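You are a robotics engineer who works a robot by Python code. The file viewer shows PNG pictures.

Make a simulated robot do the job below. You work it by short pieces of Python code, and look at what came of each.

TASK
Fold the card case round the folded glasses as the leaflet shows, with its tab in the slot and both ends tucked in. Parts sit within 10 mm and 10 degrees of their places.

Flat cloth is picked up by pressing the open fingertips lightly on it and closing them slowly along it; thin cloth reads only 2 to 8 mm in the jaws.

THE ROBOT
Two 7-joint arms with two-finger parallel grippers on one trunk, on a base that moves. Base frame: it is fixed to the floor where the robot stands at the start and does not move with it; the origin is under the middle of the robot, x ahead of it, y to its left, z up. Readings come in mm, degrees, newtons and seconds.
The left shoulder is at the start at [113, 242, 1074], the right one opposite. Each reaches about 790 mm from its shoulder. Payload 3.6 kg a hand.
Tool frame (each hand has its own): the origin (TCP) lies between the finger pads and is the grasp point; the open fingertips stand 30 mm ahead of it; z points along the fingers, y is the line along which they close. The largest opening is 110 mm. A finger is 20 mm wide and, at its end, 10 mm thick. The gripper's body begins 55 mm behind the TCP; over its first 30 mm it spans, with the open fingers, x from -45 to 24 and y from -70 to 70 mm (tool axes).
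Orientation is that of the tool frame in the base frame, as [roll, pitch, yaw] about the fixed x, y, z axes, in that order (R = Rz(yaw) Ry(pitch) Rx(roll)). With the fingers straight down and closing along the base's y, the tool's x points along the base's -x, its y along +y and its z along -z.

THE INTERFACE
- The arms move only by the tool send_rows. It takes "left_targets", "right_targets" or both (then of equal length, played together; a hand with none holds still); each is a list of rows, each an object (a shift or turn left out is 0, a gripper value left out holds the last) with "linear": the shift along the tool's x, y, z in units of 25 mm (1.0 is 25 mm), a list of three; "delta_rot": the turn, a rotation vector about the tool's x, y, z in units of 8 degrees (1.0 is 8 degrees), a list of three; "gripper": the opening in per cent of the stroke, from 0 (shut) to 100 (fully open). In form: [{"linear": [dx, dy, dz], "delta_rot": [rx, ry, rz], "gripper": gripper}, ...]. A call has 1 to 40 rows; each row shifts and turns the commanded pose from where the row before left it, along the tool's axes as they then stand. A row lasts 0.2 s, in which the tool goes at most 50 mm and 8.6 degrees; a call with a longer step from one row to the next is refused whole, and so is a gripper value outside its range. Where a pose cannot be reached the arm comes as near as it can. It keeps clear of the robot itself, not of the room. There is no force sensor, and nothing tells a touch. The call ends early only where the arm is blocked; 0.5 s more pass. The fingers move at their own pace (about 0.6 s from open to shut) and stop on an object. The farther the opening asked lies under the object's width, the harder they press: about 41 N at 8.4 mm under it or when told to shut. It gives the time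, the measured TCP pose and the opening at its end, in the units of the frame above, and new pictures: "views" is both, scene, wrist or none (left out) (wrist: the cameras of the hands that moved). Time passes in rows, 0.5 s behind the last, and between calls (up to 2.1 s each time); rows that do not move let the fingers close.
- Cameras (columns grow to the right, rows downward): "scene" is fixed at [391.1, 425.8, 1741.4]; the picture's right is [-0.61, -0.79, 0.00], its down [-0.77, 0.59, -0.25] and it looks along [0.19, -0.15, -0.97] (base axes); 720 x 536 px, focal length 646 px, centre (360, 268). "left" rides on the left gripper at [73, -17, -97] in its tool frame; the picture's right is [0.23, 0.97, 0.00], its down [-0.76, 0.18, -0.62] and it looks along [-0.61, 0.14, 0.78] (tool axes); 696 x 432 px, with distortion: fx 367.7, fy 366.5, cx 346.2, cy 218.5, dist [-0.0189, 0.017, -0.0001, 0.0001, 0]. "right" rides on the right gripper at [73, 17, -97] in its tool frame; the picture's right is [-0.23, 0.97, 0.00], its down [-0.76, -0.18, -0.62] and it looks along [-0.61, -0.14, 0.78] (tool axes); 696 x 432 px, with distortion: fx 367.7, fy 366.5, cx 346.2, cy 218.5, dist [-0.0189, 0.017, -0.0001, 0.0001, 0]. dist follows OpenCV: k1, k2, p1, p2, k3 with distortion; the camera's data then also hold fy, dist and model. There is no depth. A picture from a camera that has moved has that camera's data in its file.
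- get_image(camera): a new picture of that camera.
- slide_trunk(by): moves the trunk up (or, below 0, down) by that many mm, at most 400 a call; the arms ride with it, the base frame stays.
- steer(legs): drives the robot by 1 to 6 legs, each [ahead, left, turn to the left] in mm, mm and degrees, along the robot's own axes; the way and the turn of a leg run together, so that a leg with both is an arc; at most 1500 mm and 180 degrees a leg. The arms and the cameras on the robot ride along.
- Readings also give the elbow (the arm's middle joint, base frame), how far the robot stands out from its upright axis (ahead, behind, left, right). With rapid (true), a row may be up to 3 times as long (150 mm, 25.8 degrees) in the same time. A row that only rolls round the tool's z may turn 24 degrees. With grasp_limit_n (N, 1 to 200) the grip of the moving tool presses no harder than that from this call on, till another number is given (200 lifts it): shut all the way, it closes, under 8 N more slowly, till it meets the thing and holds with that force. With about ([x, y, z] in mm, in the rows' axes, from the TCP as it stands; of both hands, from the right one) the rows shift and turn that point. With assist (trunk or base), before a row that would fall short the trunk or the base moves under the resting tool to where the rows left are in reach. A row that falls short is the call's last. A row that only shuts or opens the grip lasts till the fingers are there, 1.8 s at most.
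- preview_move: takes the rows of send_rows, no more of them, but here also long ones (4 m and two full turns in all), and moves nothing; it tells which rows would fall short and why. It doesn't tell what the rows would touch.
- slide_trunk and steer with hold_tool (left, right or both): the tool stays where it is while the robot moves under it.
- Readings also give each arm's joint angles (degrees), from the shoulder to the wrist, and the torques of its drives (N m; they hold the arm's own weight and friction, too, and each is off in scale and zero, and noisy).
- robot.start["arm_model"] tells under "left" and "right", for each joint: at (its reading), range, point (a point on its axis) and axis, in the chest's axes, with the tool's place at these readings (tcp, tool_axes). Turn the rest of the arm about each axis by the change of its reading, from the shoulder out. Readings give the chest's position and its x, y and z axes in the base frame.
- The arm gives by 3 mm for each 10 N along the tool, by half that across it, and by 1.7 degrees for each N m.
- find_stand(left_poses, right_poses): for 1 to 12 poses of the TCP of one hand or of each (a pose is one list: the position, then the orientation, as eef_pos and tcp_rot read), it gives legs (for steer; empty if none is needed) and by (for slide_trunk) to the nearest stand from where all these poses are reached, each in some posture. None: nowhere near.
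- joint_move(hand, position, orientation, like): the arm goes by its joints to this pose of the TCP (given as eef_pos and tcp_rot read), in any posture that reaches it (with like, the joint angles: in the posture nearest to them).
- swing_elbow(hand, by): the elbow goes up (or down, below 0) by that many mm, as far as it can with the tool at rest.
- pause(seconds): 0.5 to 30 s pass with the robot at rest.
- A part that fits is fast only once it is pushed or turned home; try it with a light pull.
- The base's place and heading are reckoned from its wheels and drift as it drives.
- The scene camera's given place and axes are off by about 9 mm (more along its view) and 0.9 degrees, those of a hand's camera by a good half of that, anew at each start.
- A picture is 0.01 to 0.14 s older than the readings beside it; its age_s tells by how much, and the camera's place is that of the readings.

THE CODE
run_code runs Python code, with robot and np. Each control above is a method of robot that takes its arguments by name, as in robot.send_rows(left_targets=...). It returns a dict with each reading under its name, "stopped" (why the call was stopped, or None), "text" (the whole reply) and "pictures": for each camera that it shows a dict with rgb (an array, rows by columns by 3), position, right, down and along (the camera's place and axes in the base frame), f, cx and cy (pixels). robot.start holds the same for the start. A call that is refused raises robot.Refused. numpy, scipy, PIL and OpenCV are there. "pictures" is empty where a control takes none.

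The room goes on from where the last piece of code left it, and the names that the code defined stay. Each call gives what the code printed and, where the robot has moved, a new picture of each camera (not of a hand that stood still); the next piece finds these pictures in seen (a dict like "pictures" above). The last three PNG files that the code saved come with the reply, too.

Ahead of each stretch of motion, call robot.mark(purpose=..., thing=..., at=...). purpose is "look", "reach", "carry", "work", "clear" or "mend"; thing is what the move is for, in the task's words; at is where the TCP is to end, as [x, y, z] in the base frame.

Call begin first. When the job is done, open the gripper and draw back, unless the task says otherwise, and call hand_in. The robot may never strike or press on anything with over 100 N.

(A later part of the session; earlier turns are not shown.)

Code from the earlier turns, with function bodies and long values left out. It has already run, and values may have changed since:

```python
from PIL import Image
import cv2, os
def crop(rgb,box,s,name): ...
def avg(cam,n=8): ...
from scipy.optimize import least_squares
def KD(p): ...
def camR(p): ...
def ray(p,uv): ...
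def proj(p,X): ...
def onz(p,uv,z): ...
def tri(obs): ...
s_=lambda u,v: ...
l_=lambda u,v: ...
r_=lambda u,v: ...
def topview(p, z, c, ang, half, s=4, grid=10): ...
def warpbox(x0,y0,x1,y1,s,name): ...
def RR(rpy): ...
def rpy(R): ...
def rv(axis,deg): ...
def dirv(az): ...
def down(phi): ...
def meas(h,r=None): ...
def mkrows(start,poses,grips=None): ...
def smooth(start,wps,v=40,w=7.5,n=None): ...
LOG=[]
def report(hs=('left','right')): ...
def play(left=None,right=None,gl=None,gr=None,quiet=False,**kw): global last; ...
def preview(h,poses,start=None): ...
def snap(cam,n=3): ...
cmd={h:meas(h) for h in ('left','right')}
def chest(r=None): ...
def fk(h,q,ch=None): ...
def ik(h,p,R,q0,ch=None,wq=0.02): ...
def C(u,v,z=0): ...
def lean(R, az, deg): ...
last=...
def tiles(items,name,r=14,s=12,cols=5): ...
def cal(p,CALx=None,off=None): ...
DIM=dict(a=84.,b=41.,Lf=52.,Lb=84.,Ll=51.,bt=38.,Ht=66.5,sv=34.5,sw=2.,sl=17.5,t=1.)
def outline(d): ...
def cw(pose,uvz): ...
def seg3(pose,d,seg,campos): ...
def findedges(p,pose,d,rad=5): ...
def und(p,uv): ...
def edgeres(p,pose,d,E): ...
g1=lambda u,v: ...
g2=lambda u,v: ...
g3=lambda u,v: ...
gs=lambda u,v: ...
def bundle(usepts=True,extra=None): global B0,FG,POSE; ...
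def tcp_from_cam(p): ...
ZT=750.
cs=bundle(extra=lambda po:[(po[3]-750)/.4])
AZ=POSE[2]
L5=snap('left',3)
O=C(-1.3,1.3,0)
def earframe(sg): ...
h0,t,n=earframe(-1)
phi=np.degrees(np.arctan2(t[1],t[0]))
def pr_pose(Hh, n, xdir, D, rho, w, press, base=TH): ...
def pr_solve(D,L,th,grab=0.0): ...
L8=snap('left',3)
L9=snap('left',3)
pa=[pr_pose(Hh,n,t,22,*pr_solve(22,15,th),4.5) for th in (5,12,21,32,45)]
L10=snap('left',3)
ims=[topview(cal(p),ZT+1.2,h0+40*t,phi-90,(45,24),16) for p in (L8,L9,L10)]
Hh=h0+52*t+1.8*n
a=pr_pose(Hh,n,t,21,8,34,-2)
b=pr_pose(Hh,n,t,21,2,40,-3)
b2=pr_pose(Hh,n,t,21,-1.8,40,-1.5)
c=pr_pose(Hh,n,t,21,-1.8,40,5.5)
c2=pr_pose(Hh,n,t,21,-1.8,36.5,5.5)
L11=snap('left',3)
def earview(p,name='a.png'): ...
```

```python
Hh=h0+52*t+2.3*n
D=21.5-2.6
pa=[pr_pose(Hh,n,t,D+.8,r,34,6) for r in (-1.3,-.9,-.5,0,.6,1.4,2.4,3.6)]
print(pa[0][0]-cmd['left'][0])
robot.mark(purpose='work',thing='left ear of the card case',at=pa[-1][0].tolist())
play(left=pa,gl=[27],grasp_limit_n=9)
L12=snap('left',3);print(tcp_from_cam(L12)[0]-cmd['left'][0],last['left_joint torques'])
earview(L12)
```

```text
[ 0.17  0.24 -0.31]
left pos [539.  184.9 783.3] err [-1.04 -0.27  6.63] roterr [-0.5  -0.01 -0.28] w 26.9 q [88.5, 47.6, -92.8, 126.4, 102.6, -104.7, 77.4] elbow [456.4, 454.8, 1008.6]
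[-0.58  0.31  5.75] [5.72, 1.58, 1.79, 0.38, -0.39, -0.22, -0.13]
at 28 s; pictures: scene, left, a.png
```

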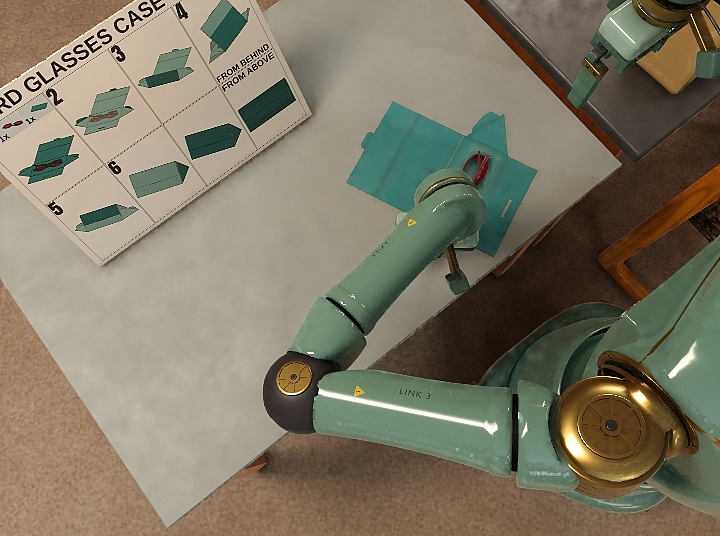

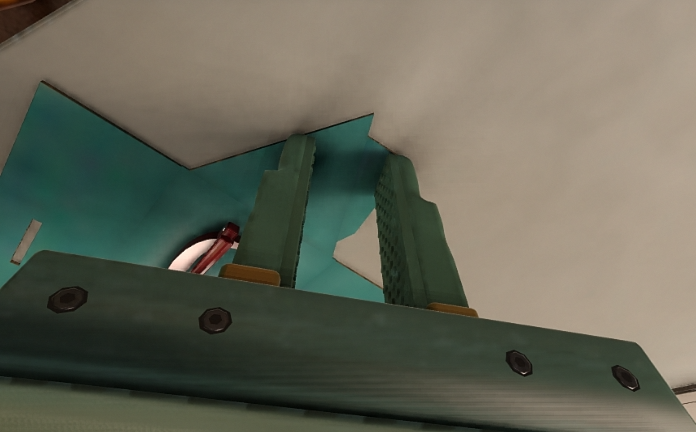

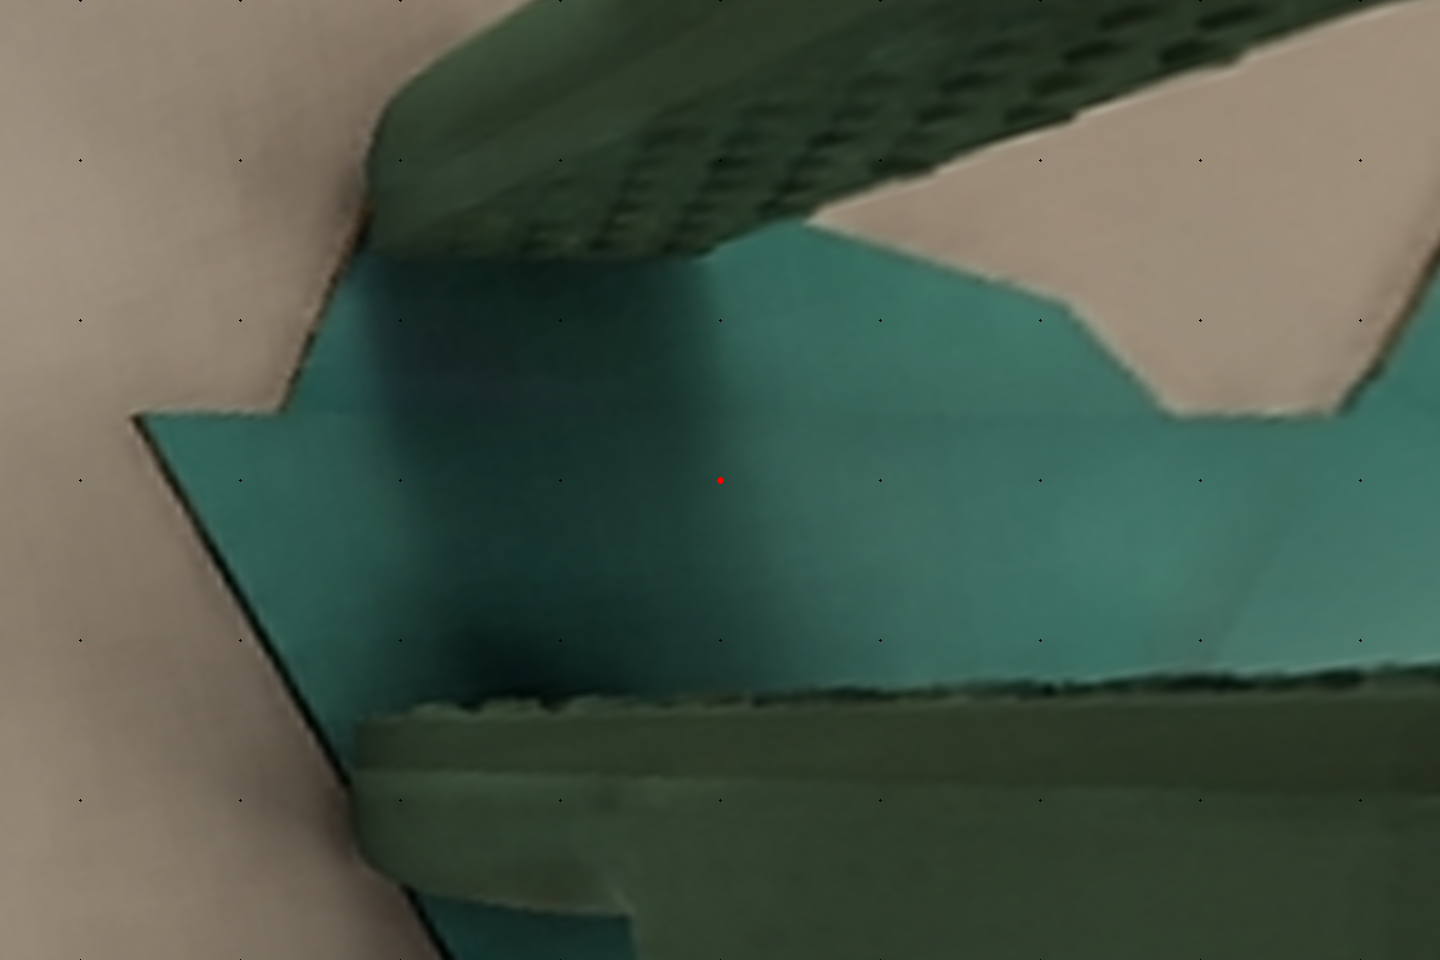

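```python
Image.fromarray(topview(cal(L5),ZT,(470,50),0,(120,50),6)).save('a.png')
Image.fromarray(topview(cal(L12),ZT,(480,170),0,(120,50),6)).save('b.png')
Image.fromarray(topview(cs['l0'],ZT,(470,300),0,(250,50),3)).save('c.png')
```

```text
at 28 s; pictures: a.png, b.png, c.png
```

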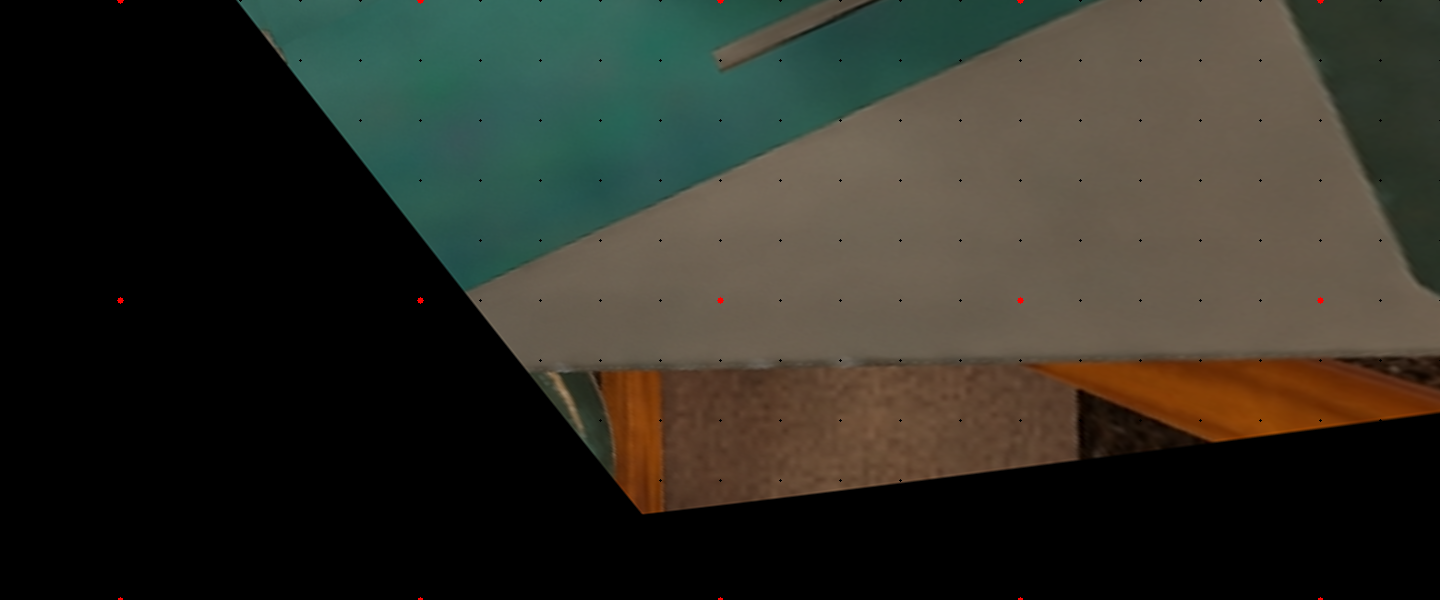

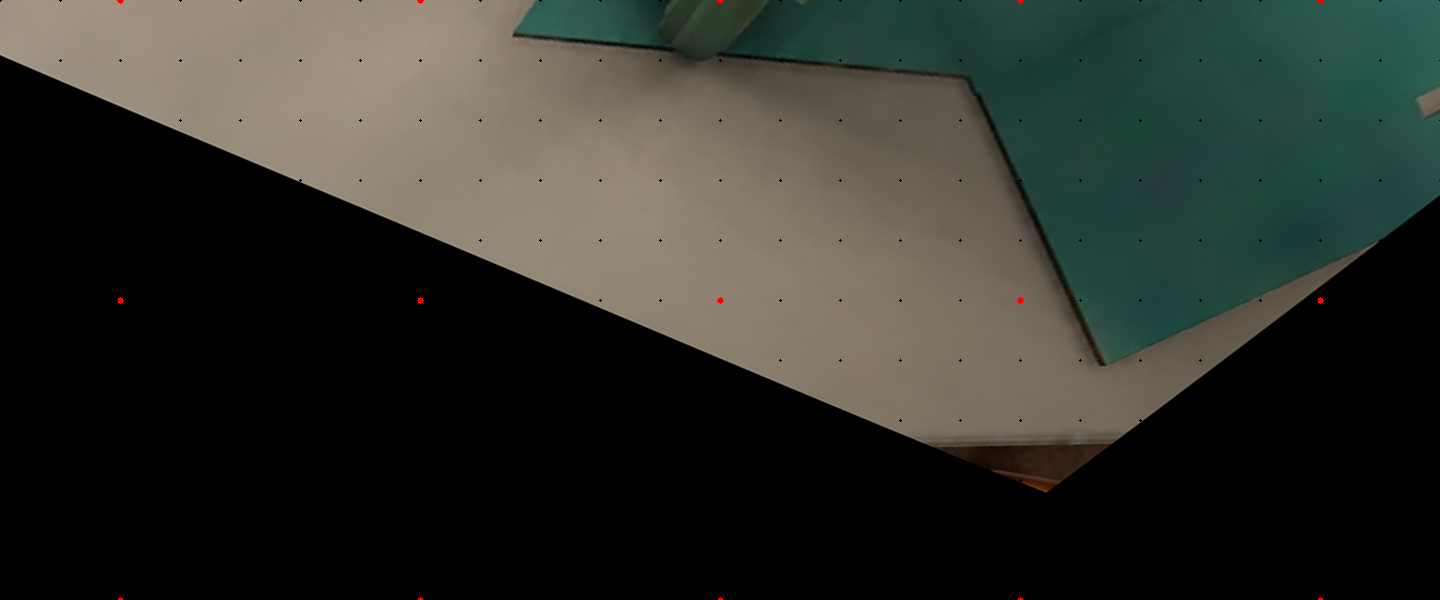

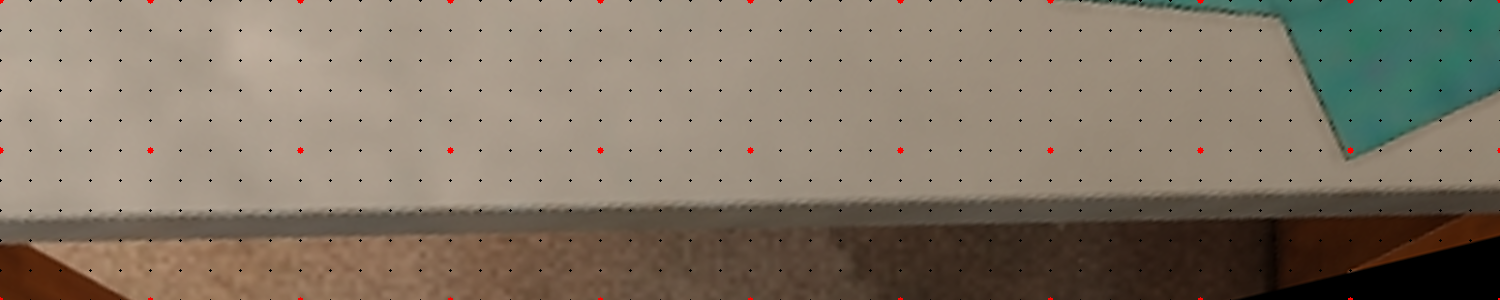

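```python
xe=lambda y:458.6-0.02*y
p,R=cmd['left'];a=(p+[0,0,2.5],R);b=(p+[-32,20,2.5],R)
robot.mark(purpose='work',thing='card case',at=b[0].tolist())
O=O+[-32+1.5,20+2.5,0]
Hf=C(-85,-40.8);nf=-dirv(AZ);xf=dirv(AZ+90)
hov=pr_pose(Hf,nf,xf,40,-4,102,-16)
pa=[a]+smooth(a,[b],v=8)
play(left=pa)
robot.mark(purpose='reach',thing='front flap of the card case',at=hov[0].tolist())
pb=smooth(b,[(b[0]+[0,0,22],R),hov],v=22)
play(left=pb,gl=[None,None,102],grasp_limit_n=30)
L13=snap('left',3);print(tcp_from_cam(L13)[0]-cmd['left'][0],last['left_joint torques'])
Image.fromarray(topview(cal(L13),ZT+1.2,C(-40,0),AZ,(120,110),5)).save('a.png')
```

```text
left pos [510.1 203.7 782.1] err [ 2.06 -1.47  2.93] roterr [-0.53 -0.23  0.02] w 26.9 q [87.6, 53.1, -93.8, 133.4, 100.3, -104.5, 79.3] elbow [431.0, 474.5, 1011.9]
left pos [469.6 144.6 793.3] err [ 0.77  1.51 -0.27] roterr [ 0.08 -0.18 -0.08] w 102.2 q [87.9, 41.2, -95.2, 139.7, 102.1, -111.9, 70.5] elbow [473.2, 426.2, 996.6]
[ 0.19  2.11 -0.36] [7.62, 0.82, 4.24, 2.74, -0.13, -0.04, -0.11]
at 32 s; pictures: scene, left, a.png
```

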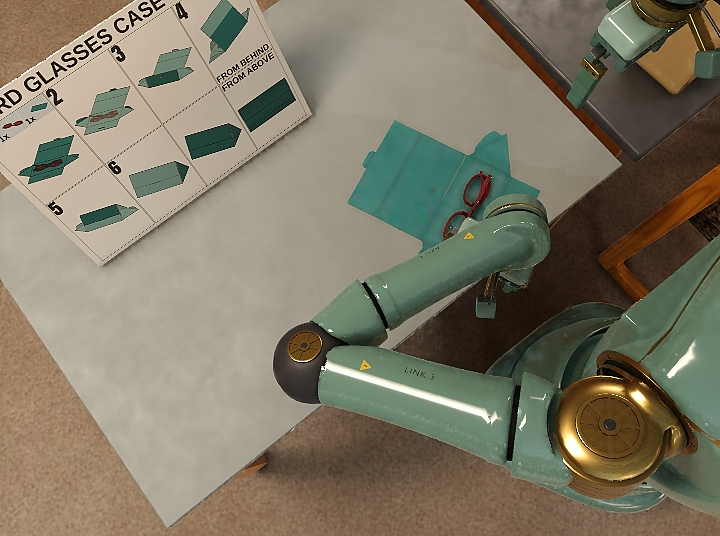

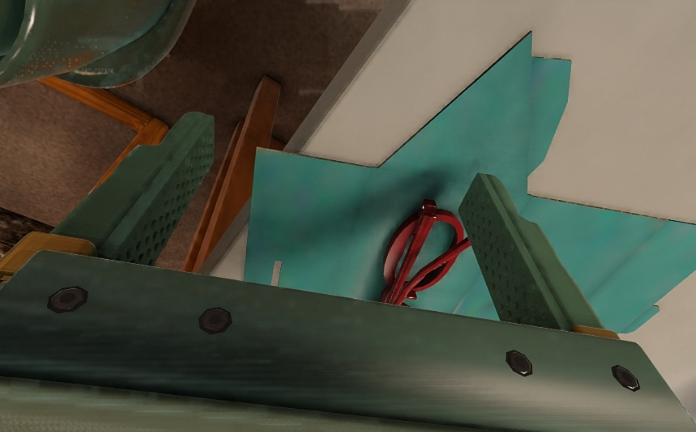

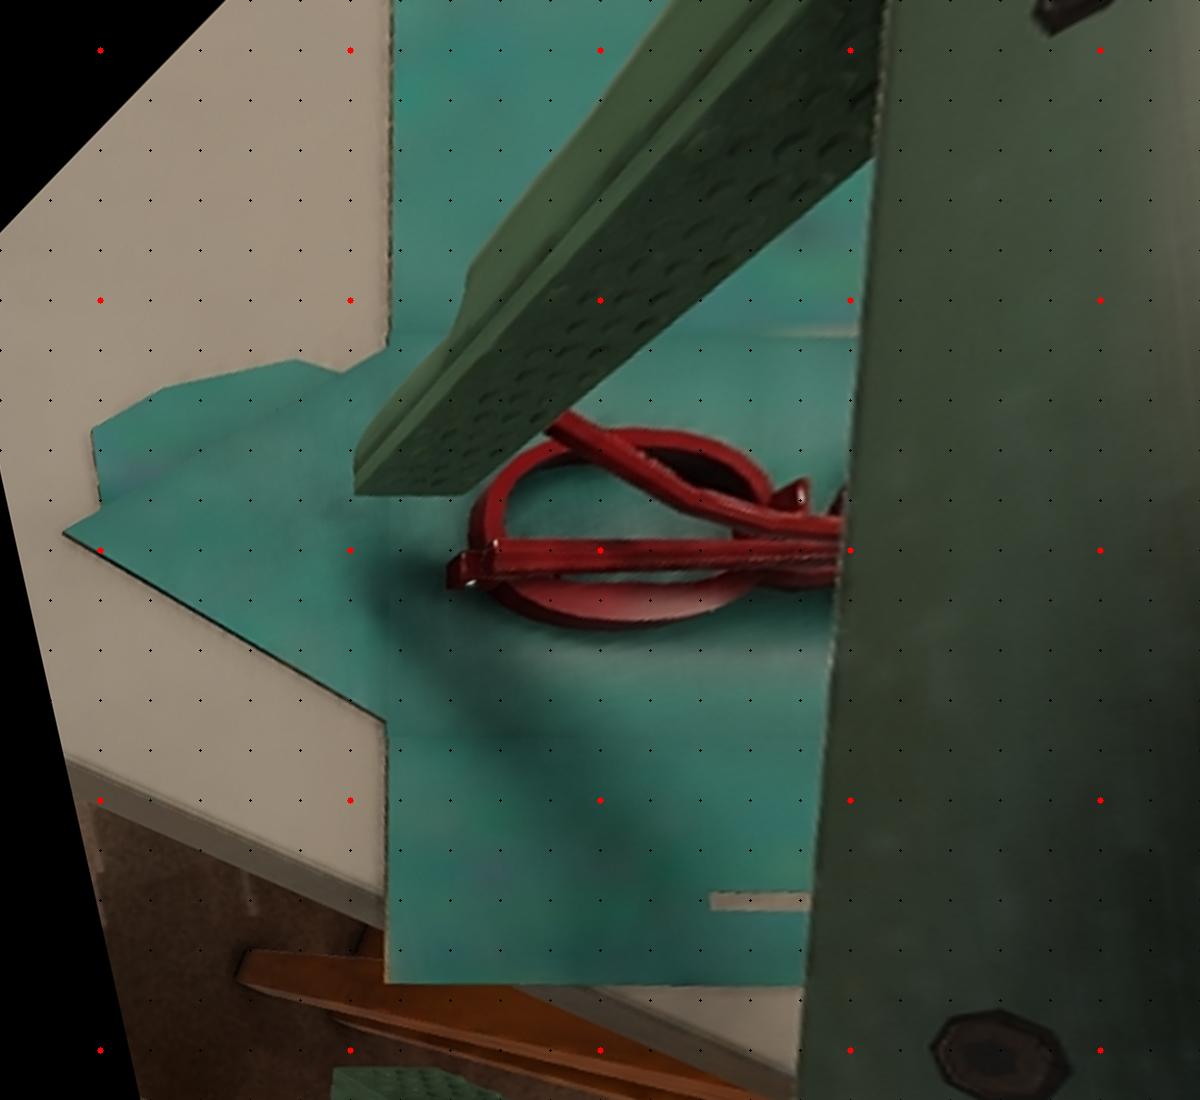

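```python
DIM.update(a=82.5,b=40.7,Lf=50.3,Lb=83.,Ll=50.8,bt=37.5,Ht=65.,t=1.2)
def fitcard(ps,segs,show=True):
    global O,AZ
    po=np.array([O[0],O[1],AZ,ZT]);qs=[cal(p) for p in ps]
    for rad in (12,5,3):
        E=[[(i,und(q,e)) for i,e in findedges(q,po,DIM,rad if q['cam']!='scene' else min(rad,5)) if i in segs] for q in qs]
        s=least_squares(lambda x:np.concatenate([edgeres(q,[*x,ZT],DIM,e) for q,e in zip(qs,E)]+[(x-po[:3])*.02]),po[:3],loss='soft_l1');po[:3]=s.x
    d=po[:2]-O[:2]
    if show:print('card',po,'shift uv',round(d@dirv(AZ-90)[:2],1),round(d@dirv(AZ)[:2],1),'daz',round(po[2]-AZ,2),'rms',np.sqrt(np.mean(s.fun**2)).round(2),[[(i,len(x)) for i,x in e] for e in E])
    O=np.array([po[0],po[1],ZT]);AZ=po[2]
fitcard([L13],range(9))
Hf=C(-85,-40.7);nf=-dirv(AZ);xf=dirv(AZ+90);D=38;L=50.3
for th in (0,20,40,60,75,90,105):print(th,pr_solve(D,L,th,7))
r0,w0=pr_solve(D,L,0,7)
robot.mark(purpose='work',thing='front flap of the card case',at=pr_pose(Hf,nf,xf,D,*pr_solve(D,L,60,7),0)[0].tolist())
a=pr_pose(Hf,nf,xf,D,r0,w0+6,-6);b=pr_pose(Hf,nf,xf,D,r0,w0+6,-1);c=pr_pose(Hf,nf,xf,D,r0,w0+6,4.5);c2=pr_pose(Hf,nf,xf,D,r0,w0,4.5)
play(left=[a,a,b,c,c,c2,c2,c2,c2],gl=[w0+6,None,None,None,None,70],grasp_limit_n=8)
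L14=snap('left',2);print(tcp_from_cam(L14)[0]-cmd['left'][0],last['left_joint torques'])
```

```text
card [555.82  89.34  24.58 750.  ] shift uv 0.4 2.5 daz -0.3 rms 1.49 [[(0, 6), (5, 9), (6, 37), (7, 27), (8, 11)]]
0 [-5.33 88.03]
20 [ 5.54 86.59]
40 [15.84 82.24]
60 [25.99 75.11]
75 [33.49 68.05]
90 [40.86 59.64]
105 [48.06 50.01]
left pos [477.2 146.8 776.3] err [1.58 0.67 3.81] roterr [ 0.12 -1.24 -0.18] w 86.9 q [85.0, 41.4, -96.3, 138.2, 96.2, -111.6, 68.7] elbow [469.9, 426.8, 984.8]
[1.17 0.71 4.76] [5.49, 1.03, 1.69, 1.55, 0.14, 0.29, -0.08]
at 34 s; pictures: scene, left
```

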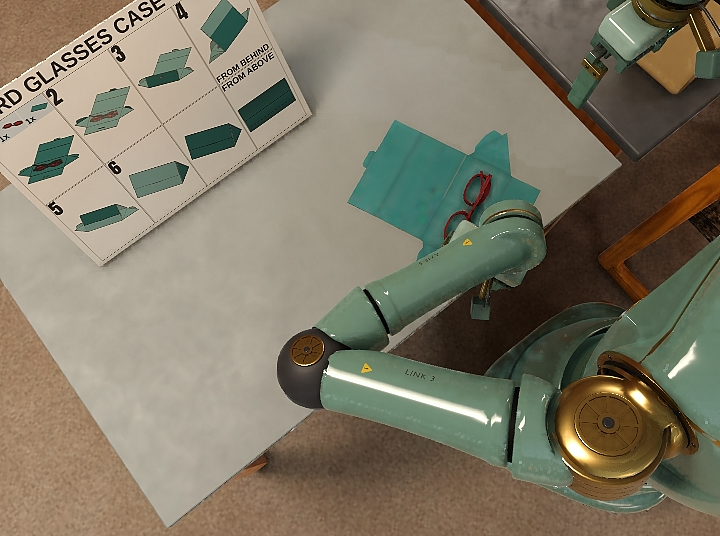

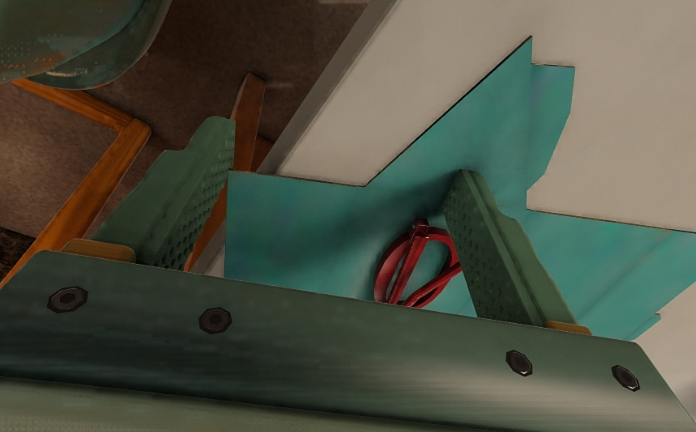

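```python
pa=[pr_pose(Hf,nf,xf,D,*pr_solve(D,L,th,7),4.5) for th in (2,6,13,22,32,42,51,57,60)]
play(left=pa)
L15=snap('left',2);print(tcp_from_cam(L15)[0]-cmd['left'][0],last['left_joint torques'])
```

```text
left pos [500.4 155.7 798.1] err [ 0.43 -1.57  4.52] roterr [-0.33 -0.47 -0.18] w 72.1 q [84.2, 47.4, -85.6, 117.7, 130.0, -102.1, 34.1] elbow [448.3, 453.7, 994.0]
[-1.38 -0.18  4.97] [5.62, 2.12, 1.63, 0.97, -0.59, -0.31, 0.08]
at 38 s; pictures: scene, left
```

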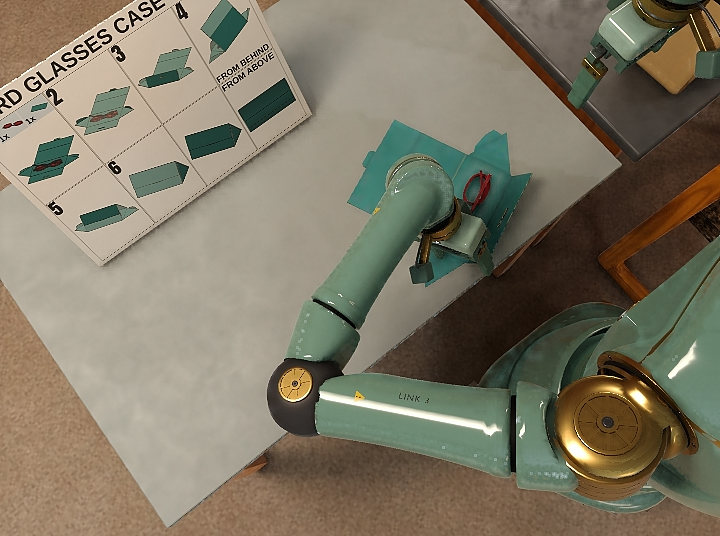

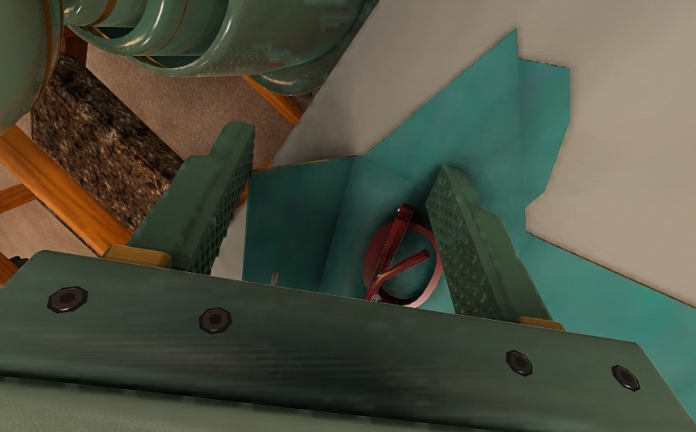

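```python
ANG=dict(f=60.,b=0.,l=0.,tab=0.,eL=0.,eR=0.,earL=0.,earR=0.)
EAR=[(11,0),(17.5,7),(43.5,14.9),(60.5,14.9),(66.3,0)]
def model(A=None,o=None,az=None):
    A={**ANG,**(A or {})};d=DIM;a,b=d['a'],d['b'];M={};z0=np.array([0,0,.6])
    def e(th,sg): t=np.radians(th);return np.array([0,sg*np.cos(t),np.sin(t)])
    U=np.array([1.,0,0]);rect=lambda p,q,w:[p-w*U,p+w*U,q+w*U,q-w*U]
    f0=np.array([0,-b,.6]);b0=np.array([0,b,.6]);M['floor']=rect(f0,b0,a)
    M['front']=rect(f0,f0+d['Lf']*e(A['f'],-1),a);M['slot']=rect(f0+30.9*e(A['f'],-1),f0+34.6*e(A['f'],-1),17.5)
    r=b0+d['Lb']*e(A['b'],1);M['back']=rect(b0,r,a);l=r+d['Ll']*e(A['b']+A['l'],1);M['lid']=rect(r,l,a)
    M['tab']=rect(l,l+d.get('Lt',10)*e(A['b']+A['l']+A['tab'],1),16)
    for s,k in((-1,'L'),(1,'R')):
        th=np.radians(A['e'+k]);out=np.array([s*np.cos(th),0,np.sin(th)]);nin=np.array([-s*np.sin(th),0,np.cos(th)])
        p0=np.array([s*a,d['bt'],.6]);p1=np.array([s*a,-d['bt'],.6]);ap=np.array([s*a,0,.6])+d['Ht']*out;M['tri'+k]=[p1,ap,p0]
        t=(ap-p0)/np.linalg.norm(ap-p0);n=np.array([0,1.,0])-t*t[1];n/=np.linalg.norm(n);th=np.radians(A['ear'+k]);w=n*np.cos(th)+nin*np.sin(th)
        M['ear'+k]=[p0+s_*t+h*w for s_,h in EAR]
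    o=O if o is None else o;az=AZ if az is None else az
    return {k:cw([o[0],o[1],az,o[2]],np.array(v)) for k,v in M.items()}
def overlay(p,name,box=None,s=3,A=None,gamma=.75,keys=None):
    q=cal(p);box=box or (0,0,p['rgb'].shape[1],p['rgb'].shape[0])
    im=Image.fromarray((255*(p['rgb']/255.)**gamma).astype(np.uint8)).crop(box);im=np.array(im.resize((int(im.width*s),int(im.height*s)),Image.BICUBIC))
    for k,X in model(A).items():
        if keys is not None and k not in keys: continue
        for i in range(len(X)):
            Y=np.linspace(X[i],X[(i+1)%len(X)],max(2,int(np.linalg.norm(X[i]-X[(i+1)%len(X)])/2.5)));Z_=(Y-q['position'])@camR(q);ok=(Z_[:,2]>20)&(np.abs(Z_[:,0])<1.3*Z_[:,2])&(np.abs(Z_[:,1])<1.0*Z_[:,2])
            if ok.any():
                for u in (proj(q,Y[ok])-box[:2])*s: cv2.circle(im,(int(u[0]),int(u[1])),1,(255,255,0),-1)
    Image.fromarray(im).save(name)
def fitang(p,obs,names,pose=False):
    # obs: list of (picture, polygon, vertex, pixel)
    global O,AZ
    def f(x):
        o=O+([x[-3],x[-2],0] if pose else 0);M=model(dict(zip(names,x)),o,AZ+(x[-1] if pose else 0))
        return np.concatenate([proj(cal(pp),M[k][i])[0]-uv for pp,k,i,uv in obs]+([x[-3:]*.03] if pose else []))
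    s=least_squares(f,[ANG[k] for k in names]+([0,0,0] if pose else []));ANG.update(zip(names,map(float,s.x)))
    if pose: O=O+[s.x[-3],s.x[-2],0];AZ=AZ+s.x[-1]
    print(dict(zip(names,s.x.round(1).tolist())),'pose',O,round(AZ,2),'res',s.fun.round(1))
fitcard([L15],[5,6,7])
fitang(L15,[(L15,'front',3,(249.5,170))],['f'])
overlay(L15,'a.png',(150,0,620,330),3.3)
a_,R_=tcp_from_cam(L15);print((a_-O)@dirv(AZ-90))
```

```text
card [555.27  86.99  24.63 750.  ] shift uv 1.9 -1.5 daz 0.04 rms 0.15 [[(6, 22), (7, 27)]]
{'f': 61.1} pose [555.27  86.99 750.  ] 24.63 res [-1.5  1.1]
-87.34480865987707
at 38 s; pictures: a.png
```

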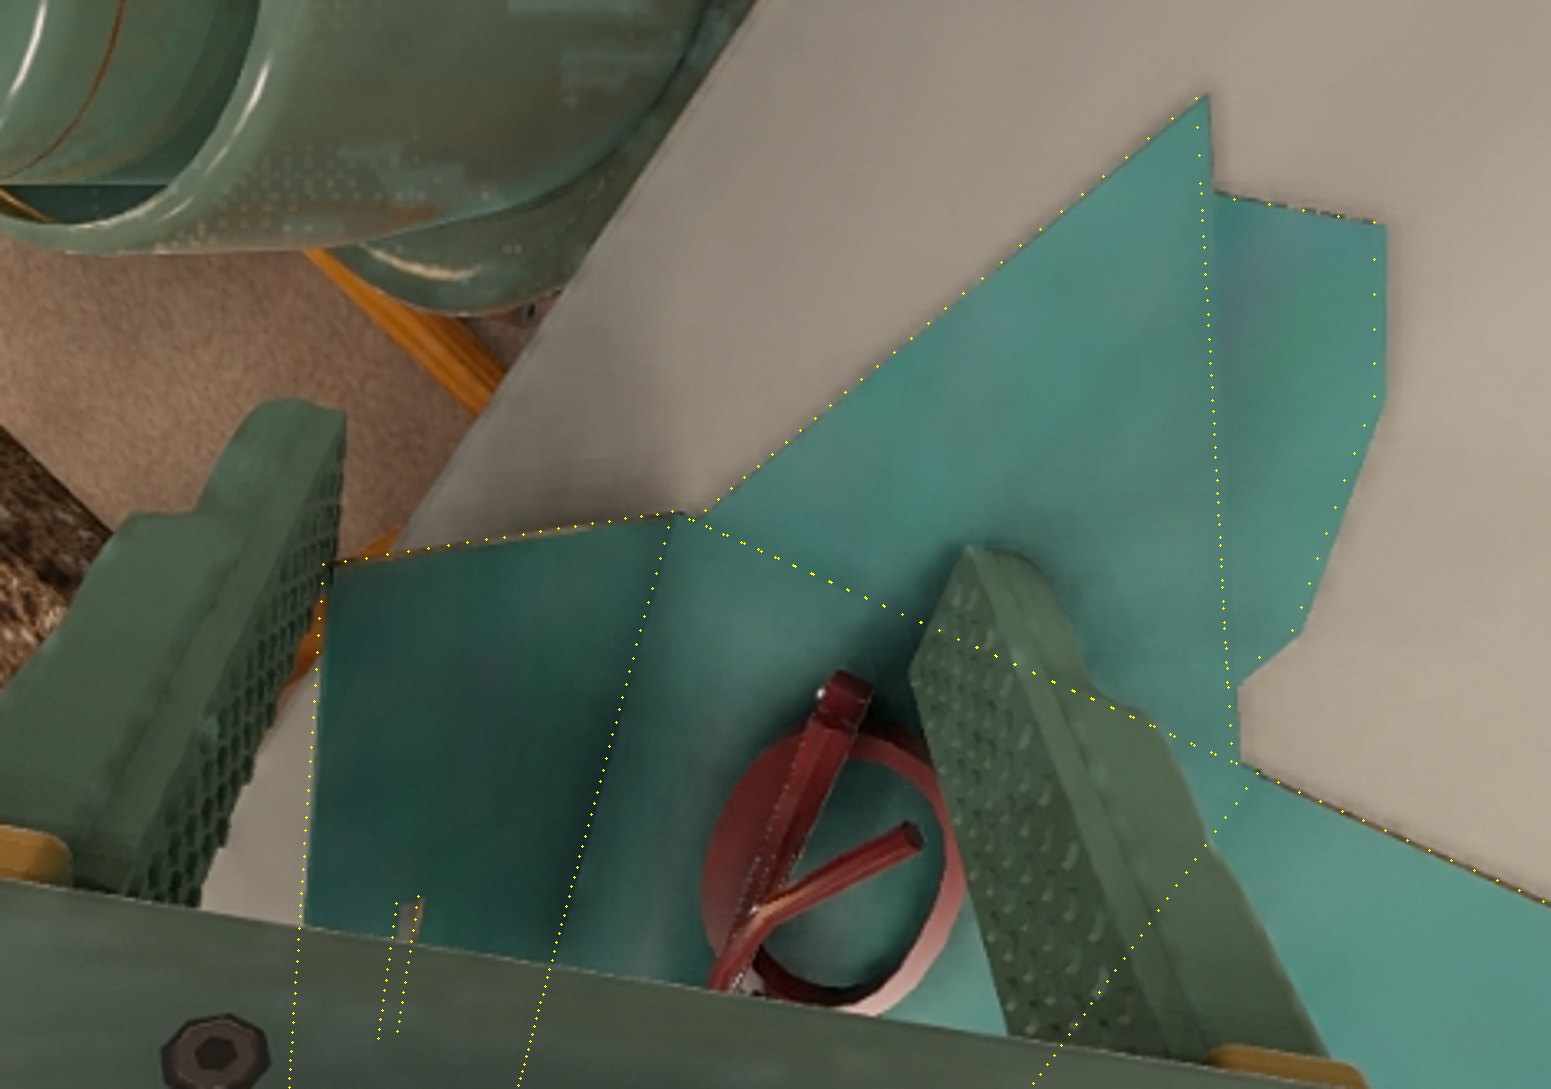

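```python
pa=[pr_pose(Hf,nf,xf,D,*pr_solve(D,L,th,7),4.5) for th in (63,70,79,88,95,99,100)]
play(left=pa,gl=[50])
L16=snap('left',2);print(tcp_from_cam(L16)[0]-cmd['left'][0],last['left_joint torques'])
overlay(L16,'a.png',(150,0,620,330),3.3,A=dict(f=100))
```

```text
left pos [523.  166.4 796.4] err [ 0.23 -1.29  3.68] roterr [-0.54 -0.01  0.12] w 48.6 q [82.8, 44.2, -86.3, 98.0, 153.3, -110.6, 21.3] elbow [462.8, 439.5, 983.5]
[-2.22 -0.57  4.72] [7.42, 1.7, 2.67, -0.32, -1.41, -0.32, -0.02]
at 40 s; pictures: scene, left, a.png
```

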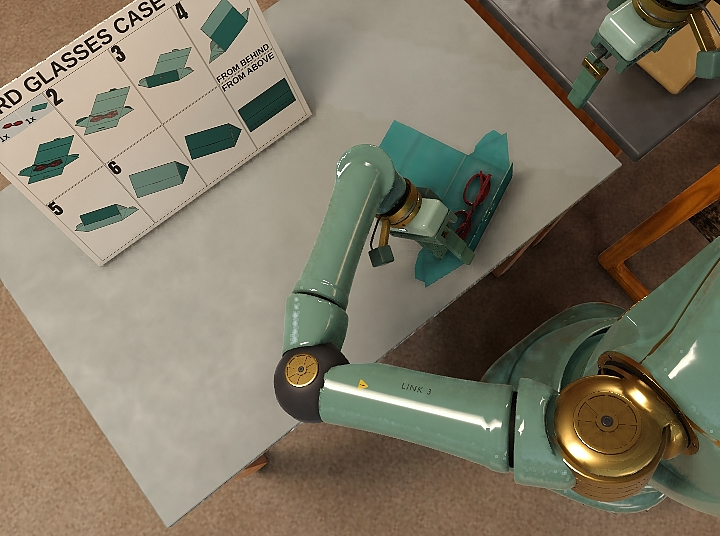

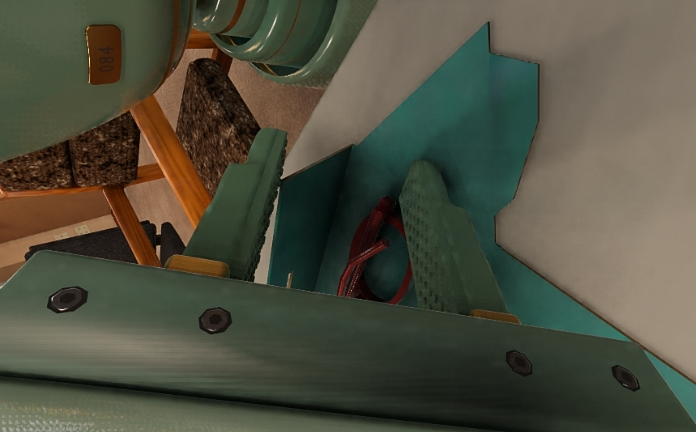

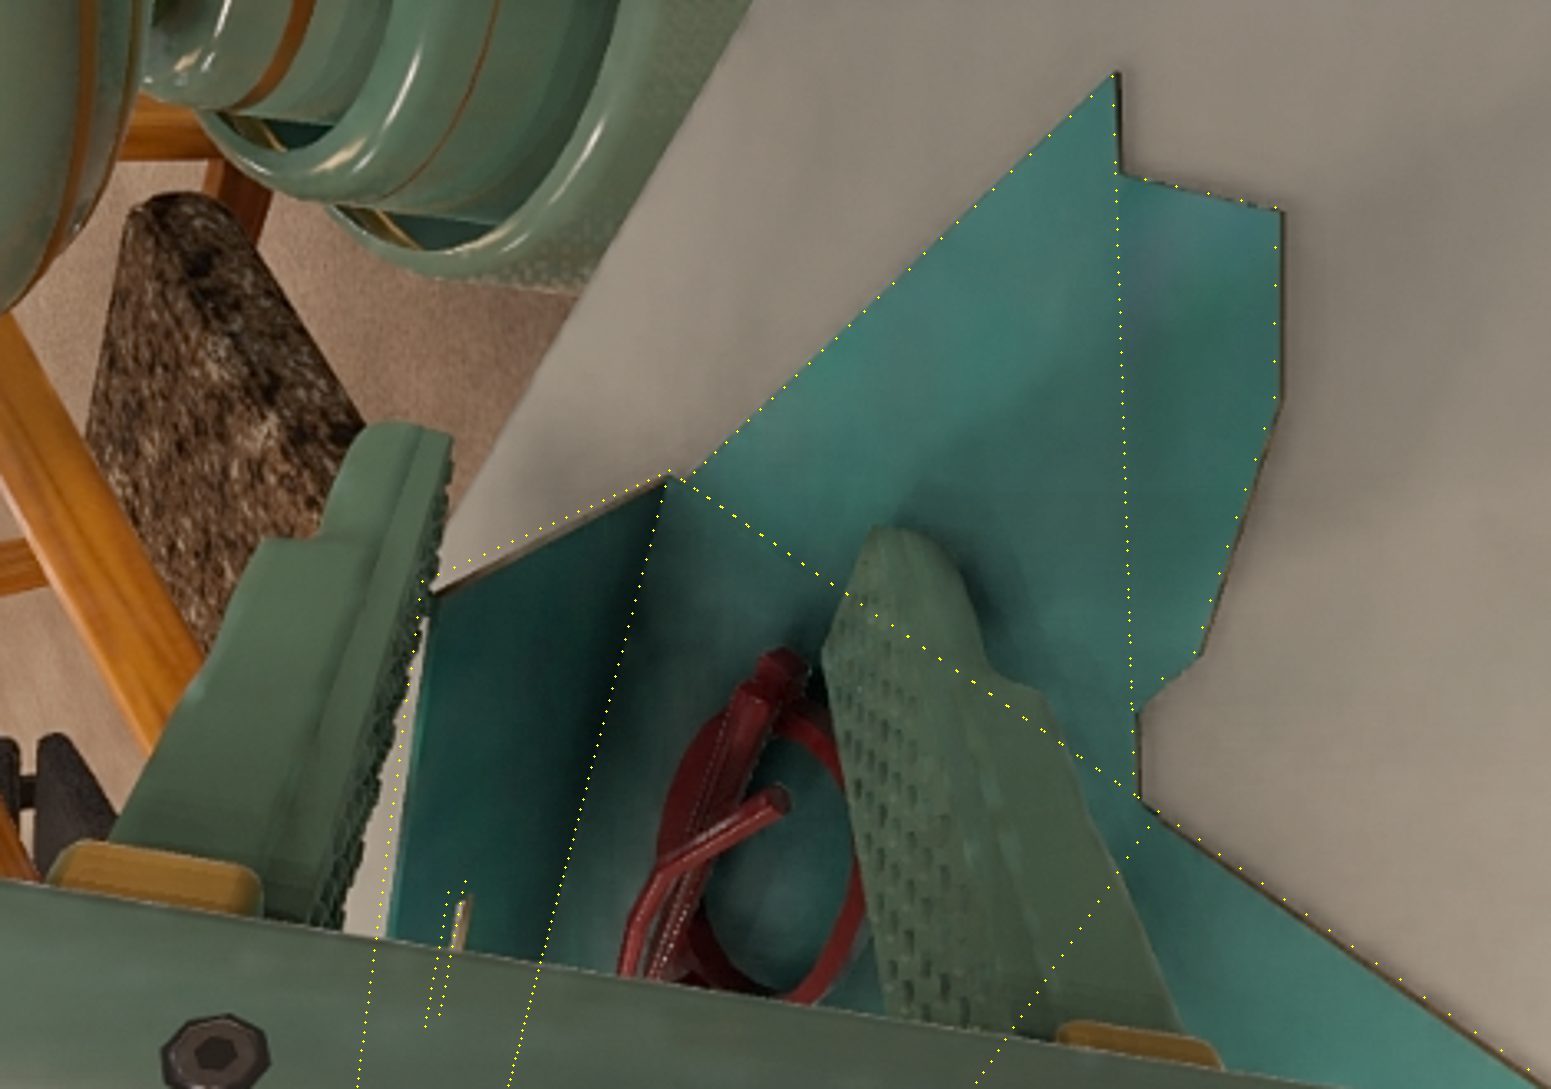

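```python
fitcard([L16],[5,6,7]);fitang(L16,[(L16,'front',3,(150+434/3.3,594/3.3))],['f'])
pa=[pr_pose(Hf,nf,xf,D-dd,r,w,pz) for r,w,pz,dd in ((45.5,54,0,0),(44,62,-3,0),(39,70,-4,1),(31,76,-5,3),(23,78,-6,5),(15,78,-7,8),(7,78,-9,11),(0,78,-12,14))]
robot.mark(purpose='reach',thing='front flap of the card case',at=pa[-1][0].tolist())
play(left=pa,gl=[78],grasp_limit_n=30)
L17=snap('left',2);print(tcp_from_cam(L17)[0]-cmd['left'][0],last['left_joint torques'])
fitcard([L17],[5,6,7])
overlay(L17,'a.png',(150,0,620,330),3.3,A=dict(f=80))
```

```text
card [555.19  86.27  24.66 750.  ] shift uv 0.6 -0.4 daz 0.03 rms 0.16 [[(6, 17), (7, 25)]]
{'f': 102.6} pose [555.19  86.27 750.  ] 24.66 res [ 0.  -0.1]
left pos [471.5 142.6 794.5] err [ 1.69 -0.87  1.3 ] roterr [ 0.22 -0.01  0.22] w 78.3 q [89.5, 42.1, -95.3, 137.5, 104.6, -107.0, 64.9] elbow [475.8, 430.2, 1007.3]
[ 0.88 -0.69  2.28] [8.24, 0.56, 4.06, 2.37, -0.03, -0.09, -0.12]
card [555.28  86.07  23.85 750.  ] shift uv 0.2 -0.0 daz -0.81 rms 0.16 [[(6, 33)]]
at 42 s; pictures: scene, left, a.png
```

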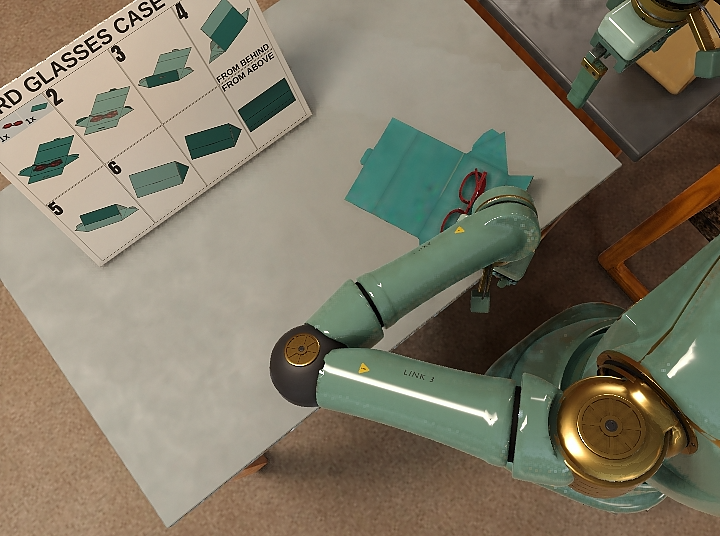

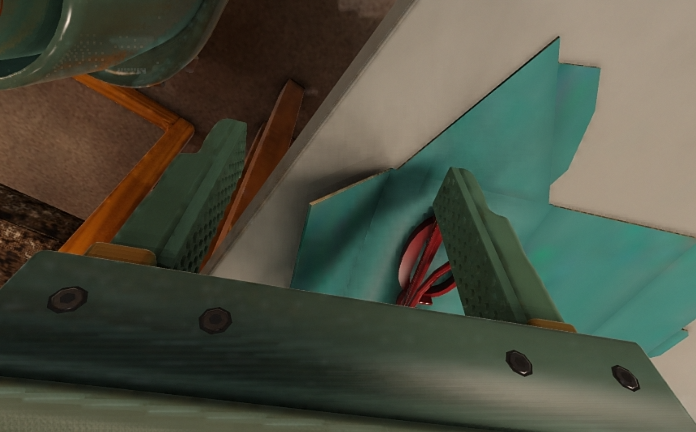

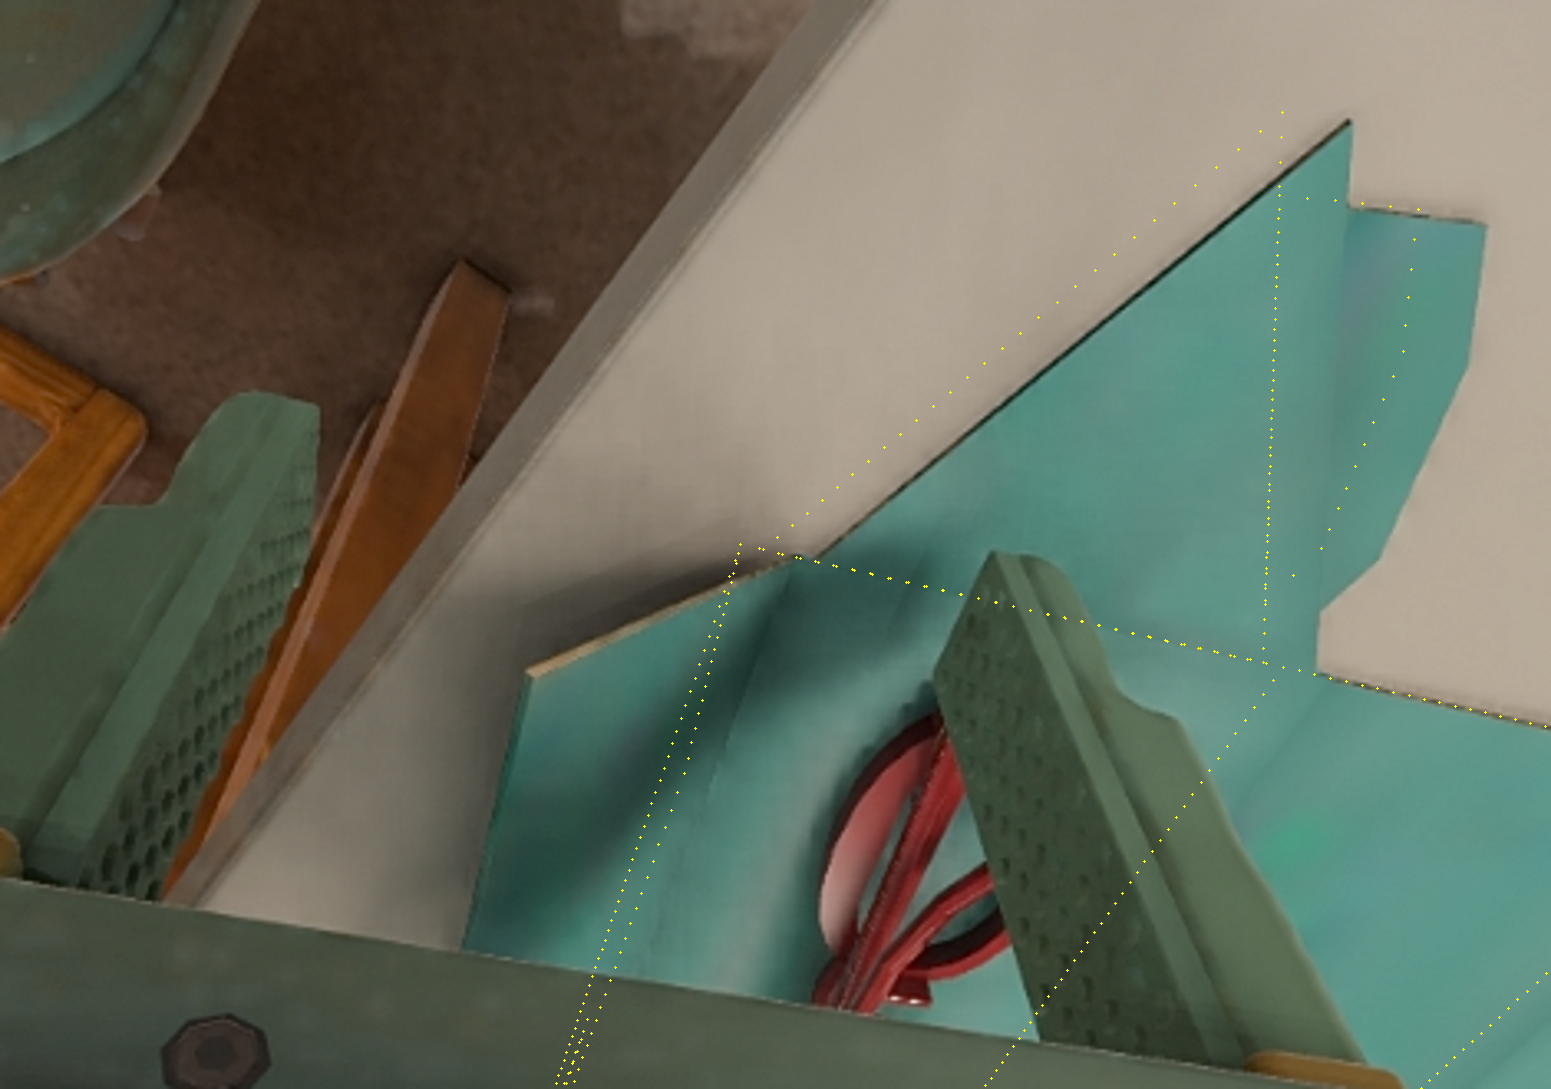

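```python
O=C(0,7.5);fitcard([L17],[5,6,7]);c_=lambda u,v,b=(150,0),s=3.3:(b[0]+u/s,b[1]+v/s)
fitang(L17,[(L17,'front',3,c_(528,673))],['f'])
overlay(L17,'a.png',(150,0,620,330),3.3)
for r in LOG[-4:]: print(r['t'],r['left_joint torques'])
```

```text
card [561.48  88.74  23.92 750.  ] shift uv 0.1 -0.7 daz 0.07 rms 0.16 [[(6, 30), (7, 27)]]
{'f': 49.8} pose [561.48  88.74 750.  ] 23.92 res [-0.7  0.9]
33.8 [5.49, 1.03, 1.69, 1.55, 0.14, 0.29, -0.08]
38.3 [5.62, 2.12, 1.63, 0.97, -0.59, -0.31, 0.08]
40.0 [7.42, 1.7, 2.67, -0.32, -1.41, -0.32, -0.02]
41.9 [8.24, 0.56, 4.06, 2.37, -0.03, -0.09, -0.12]
at 42 s; pictures: a.png
```

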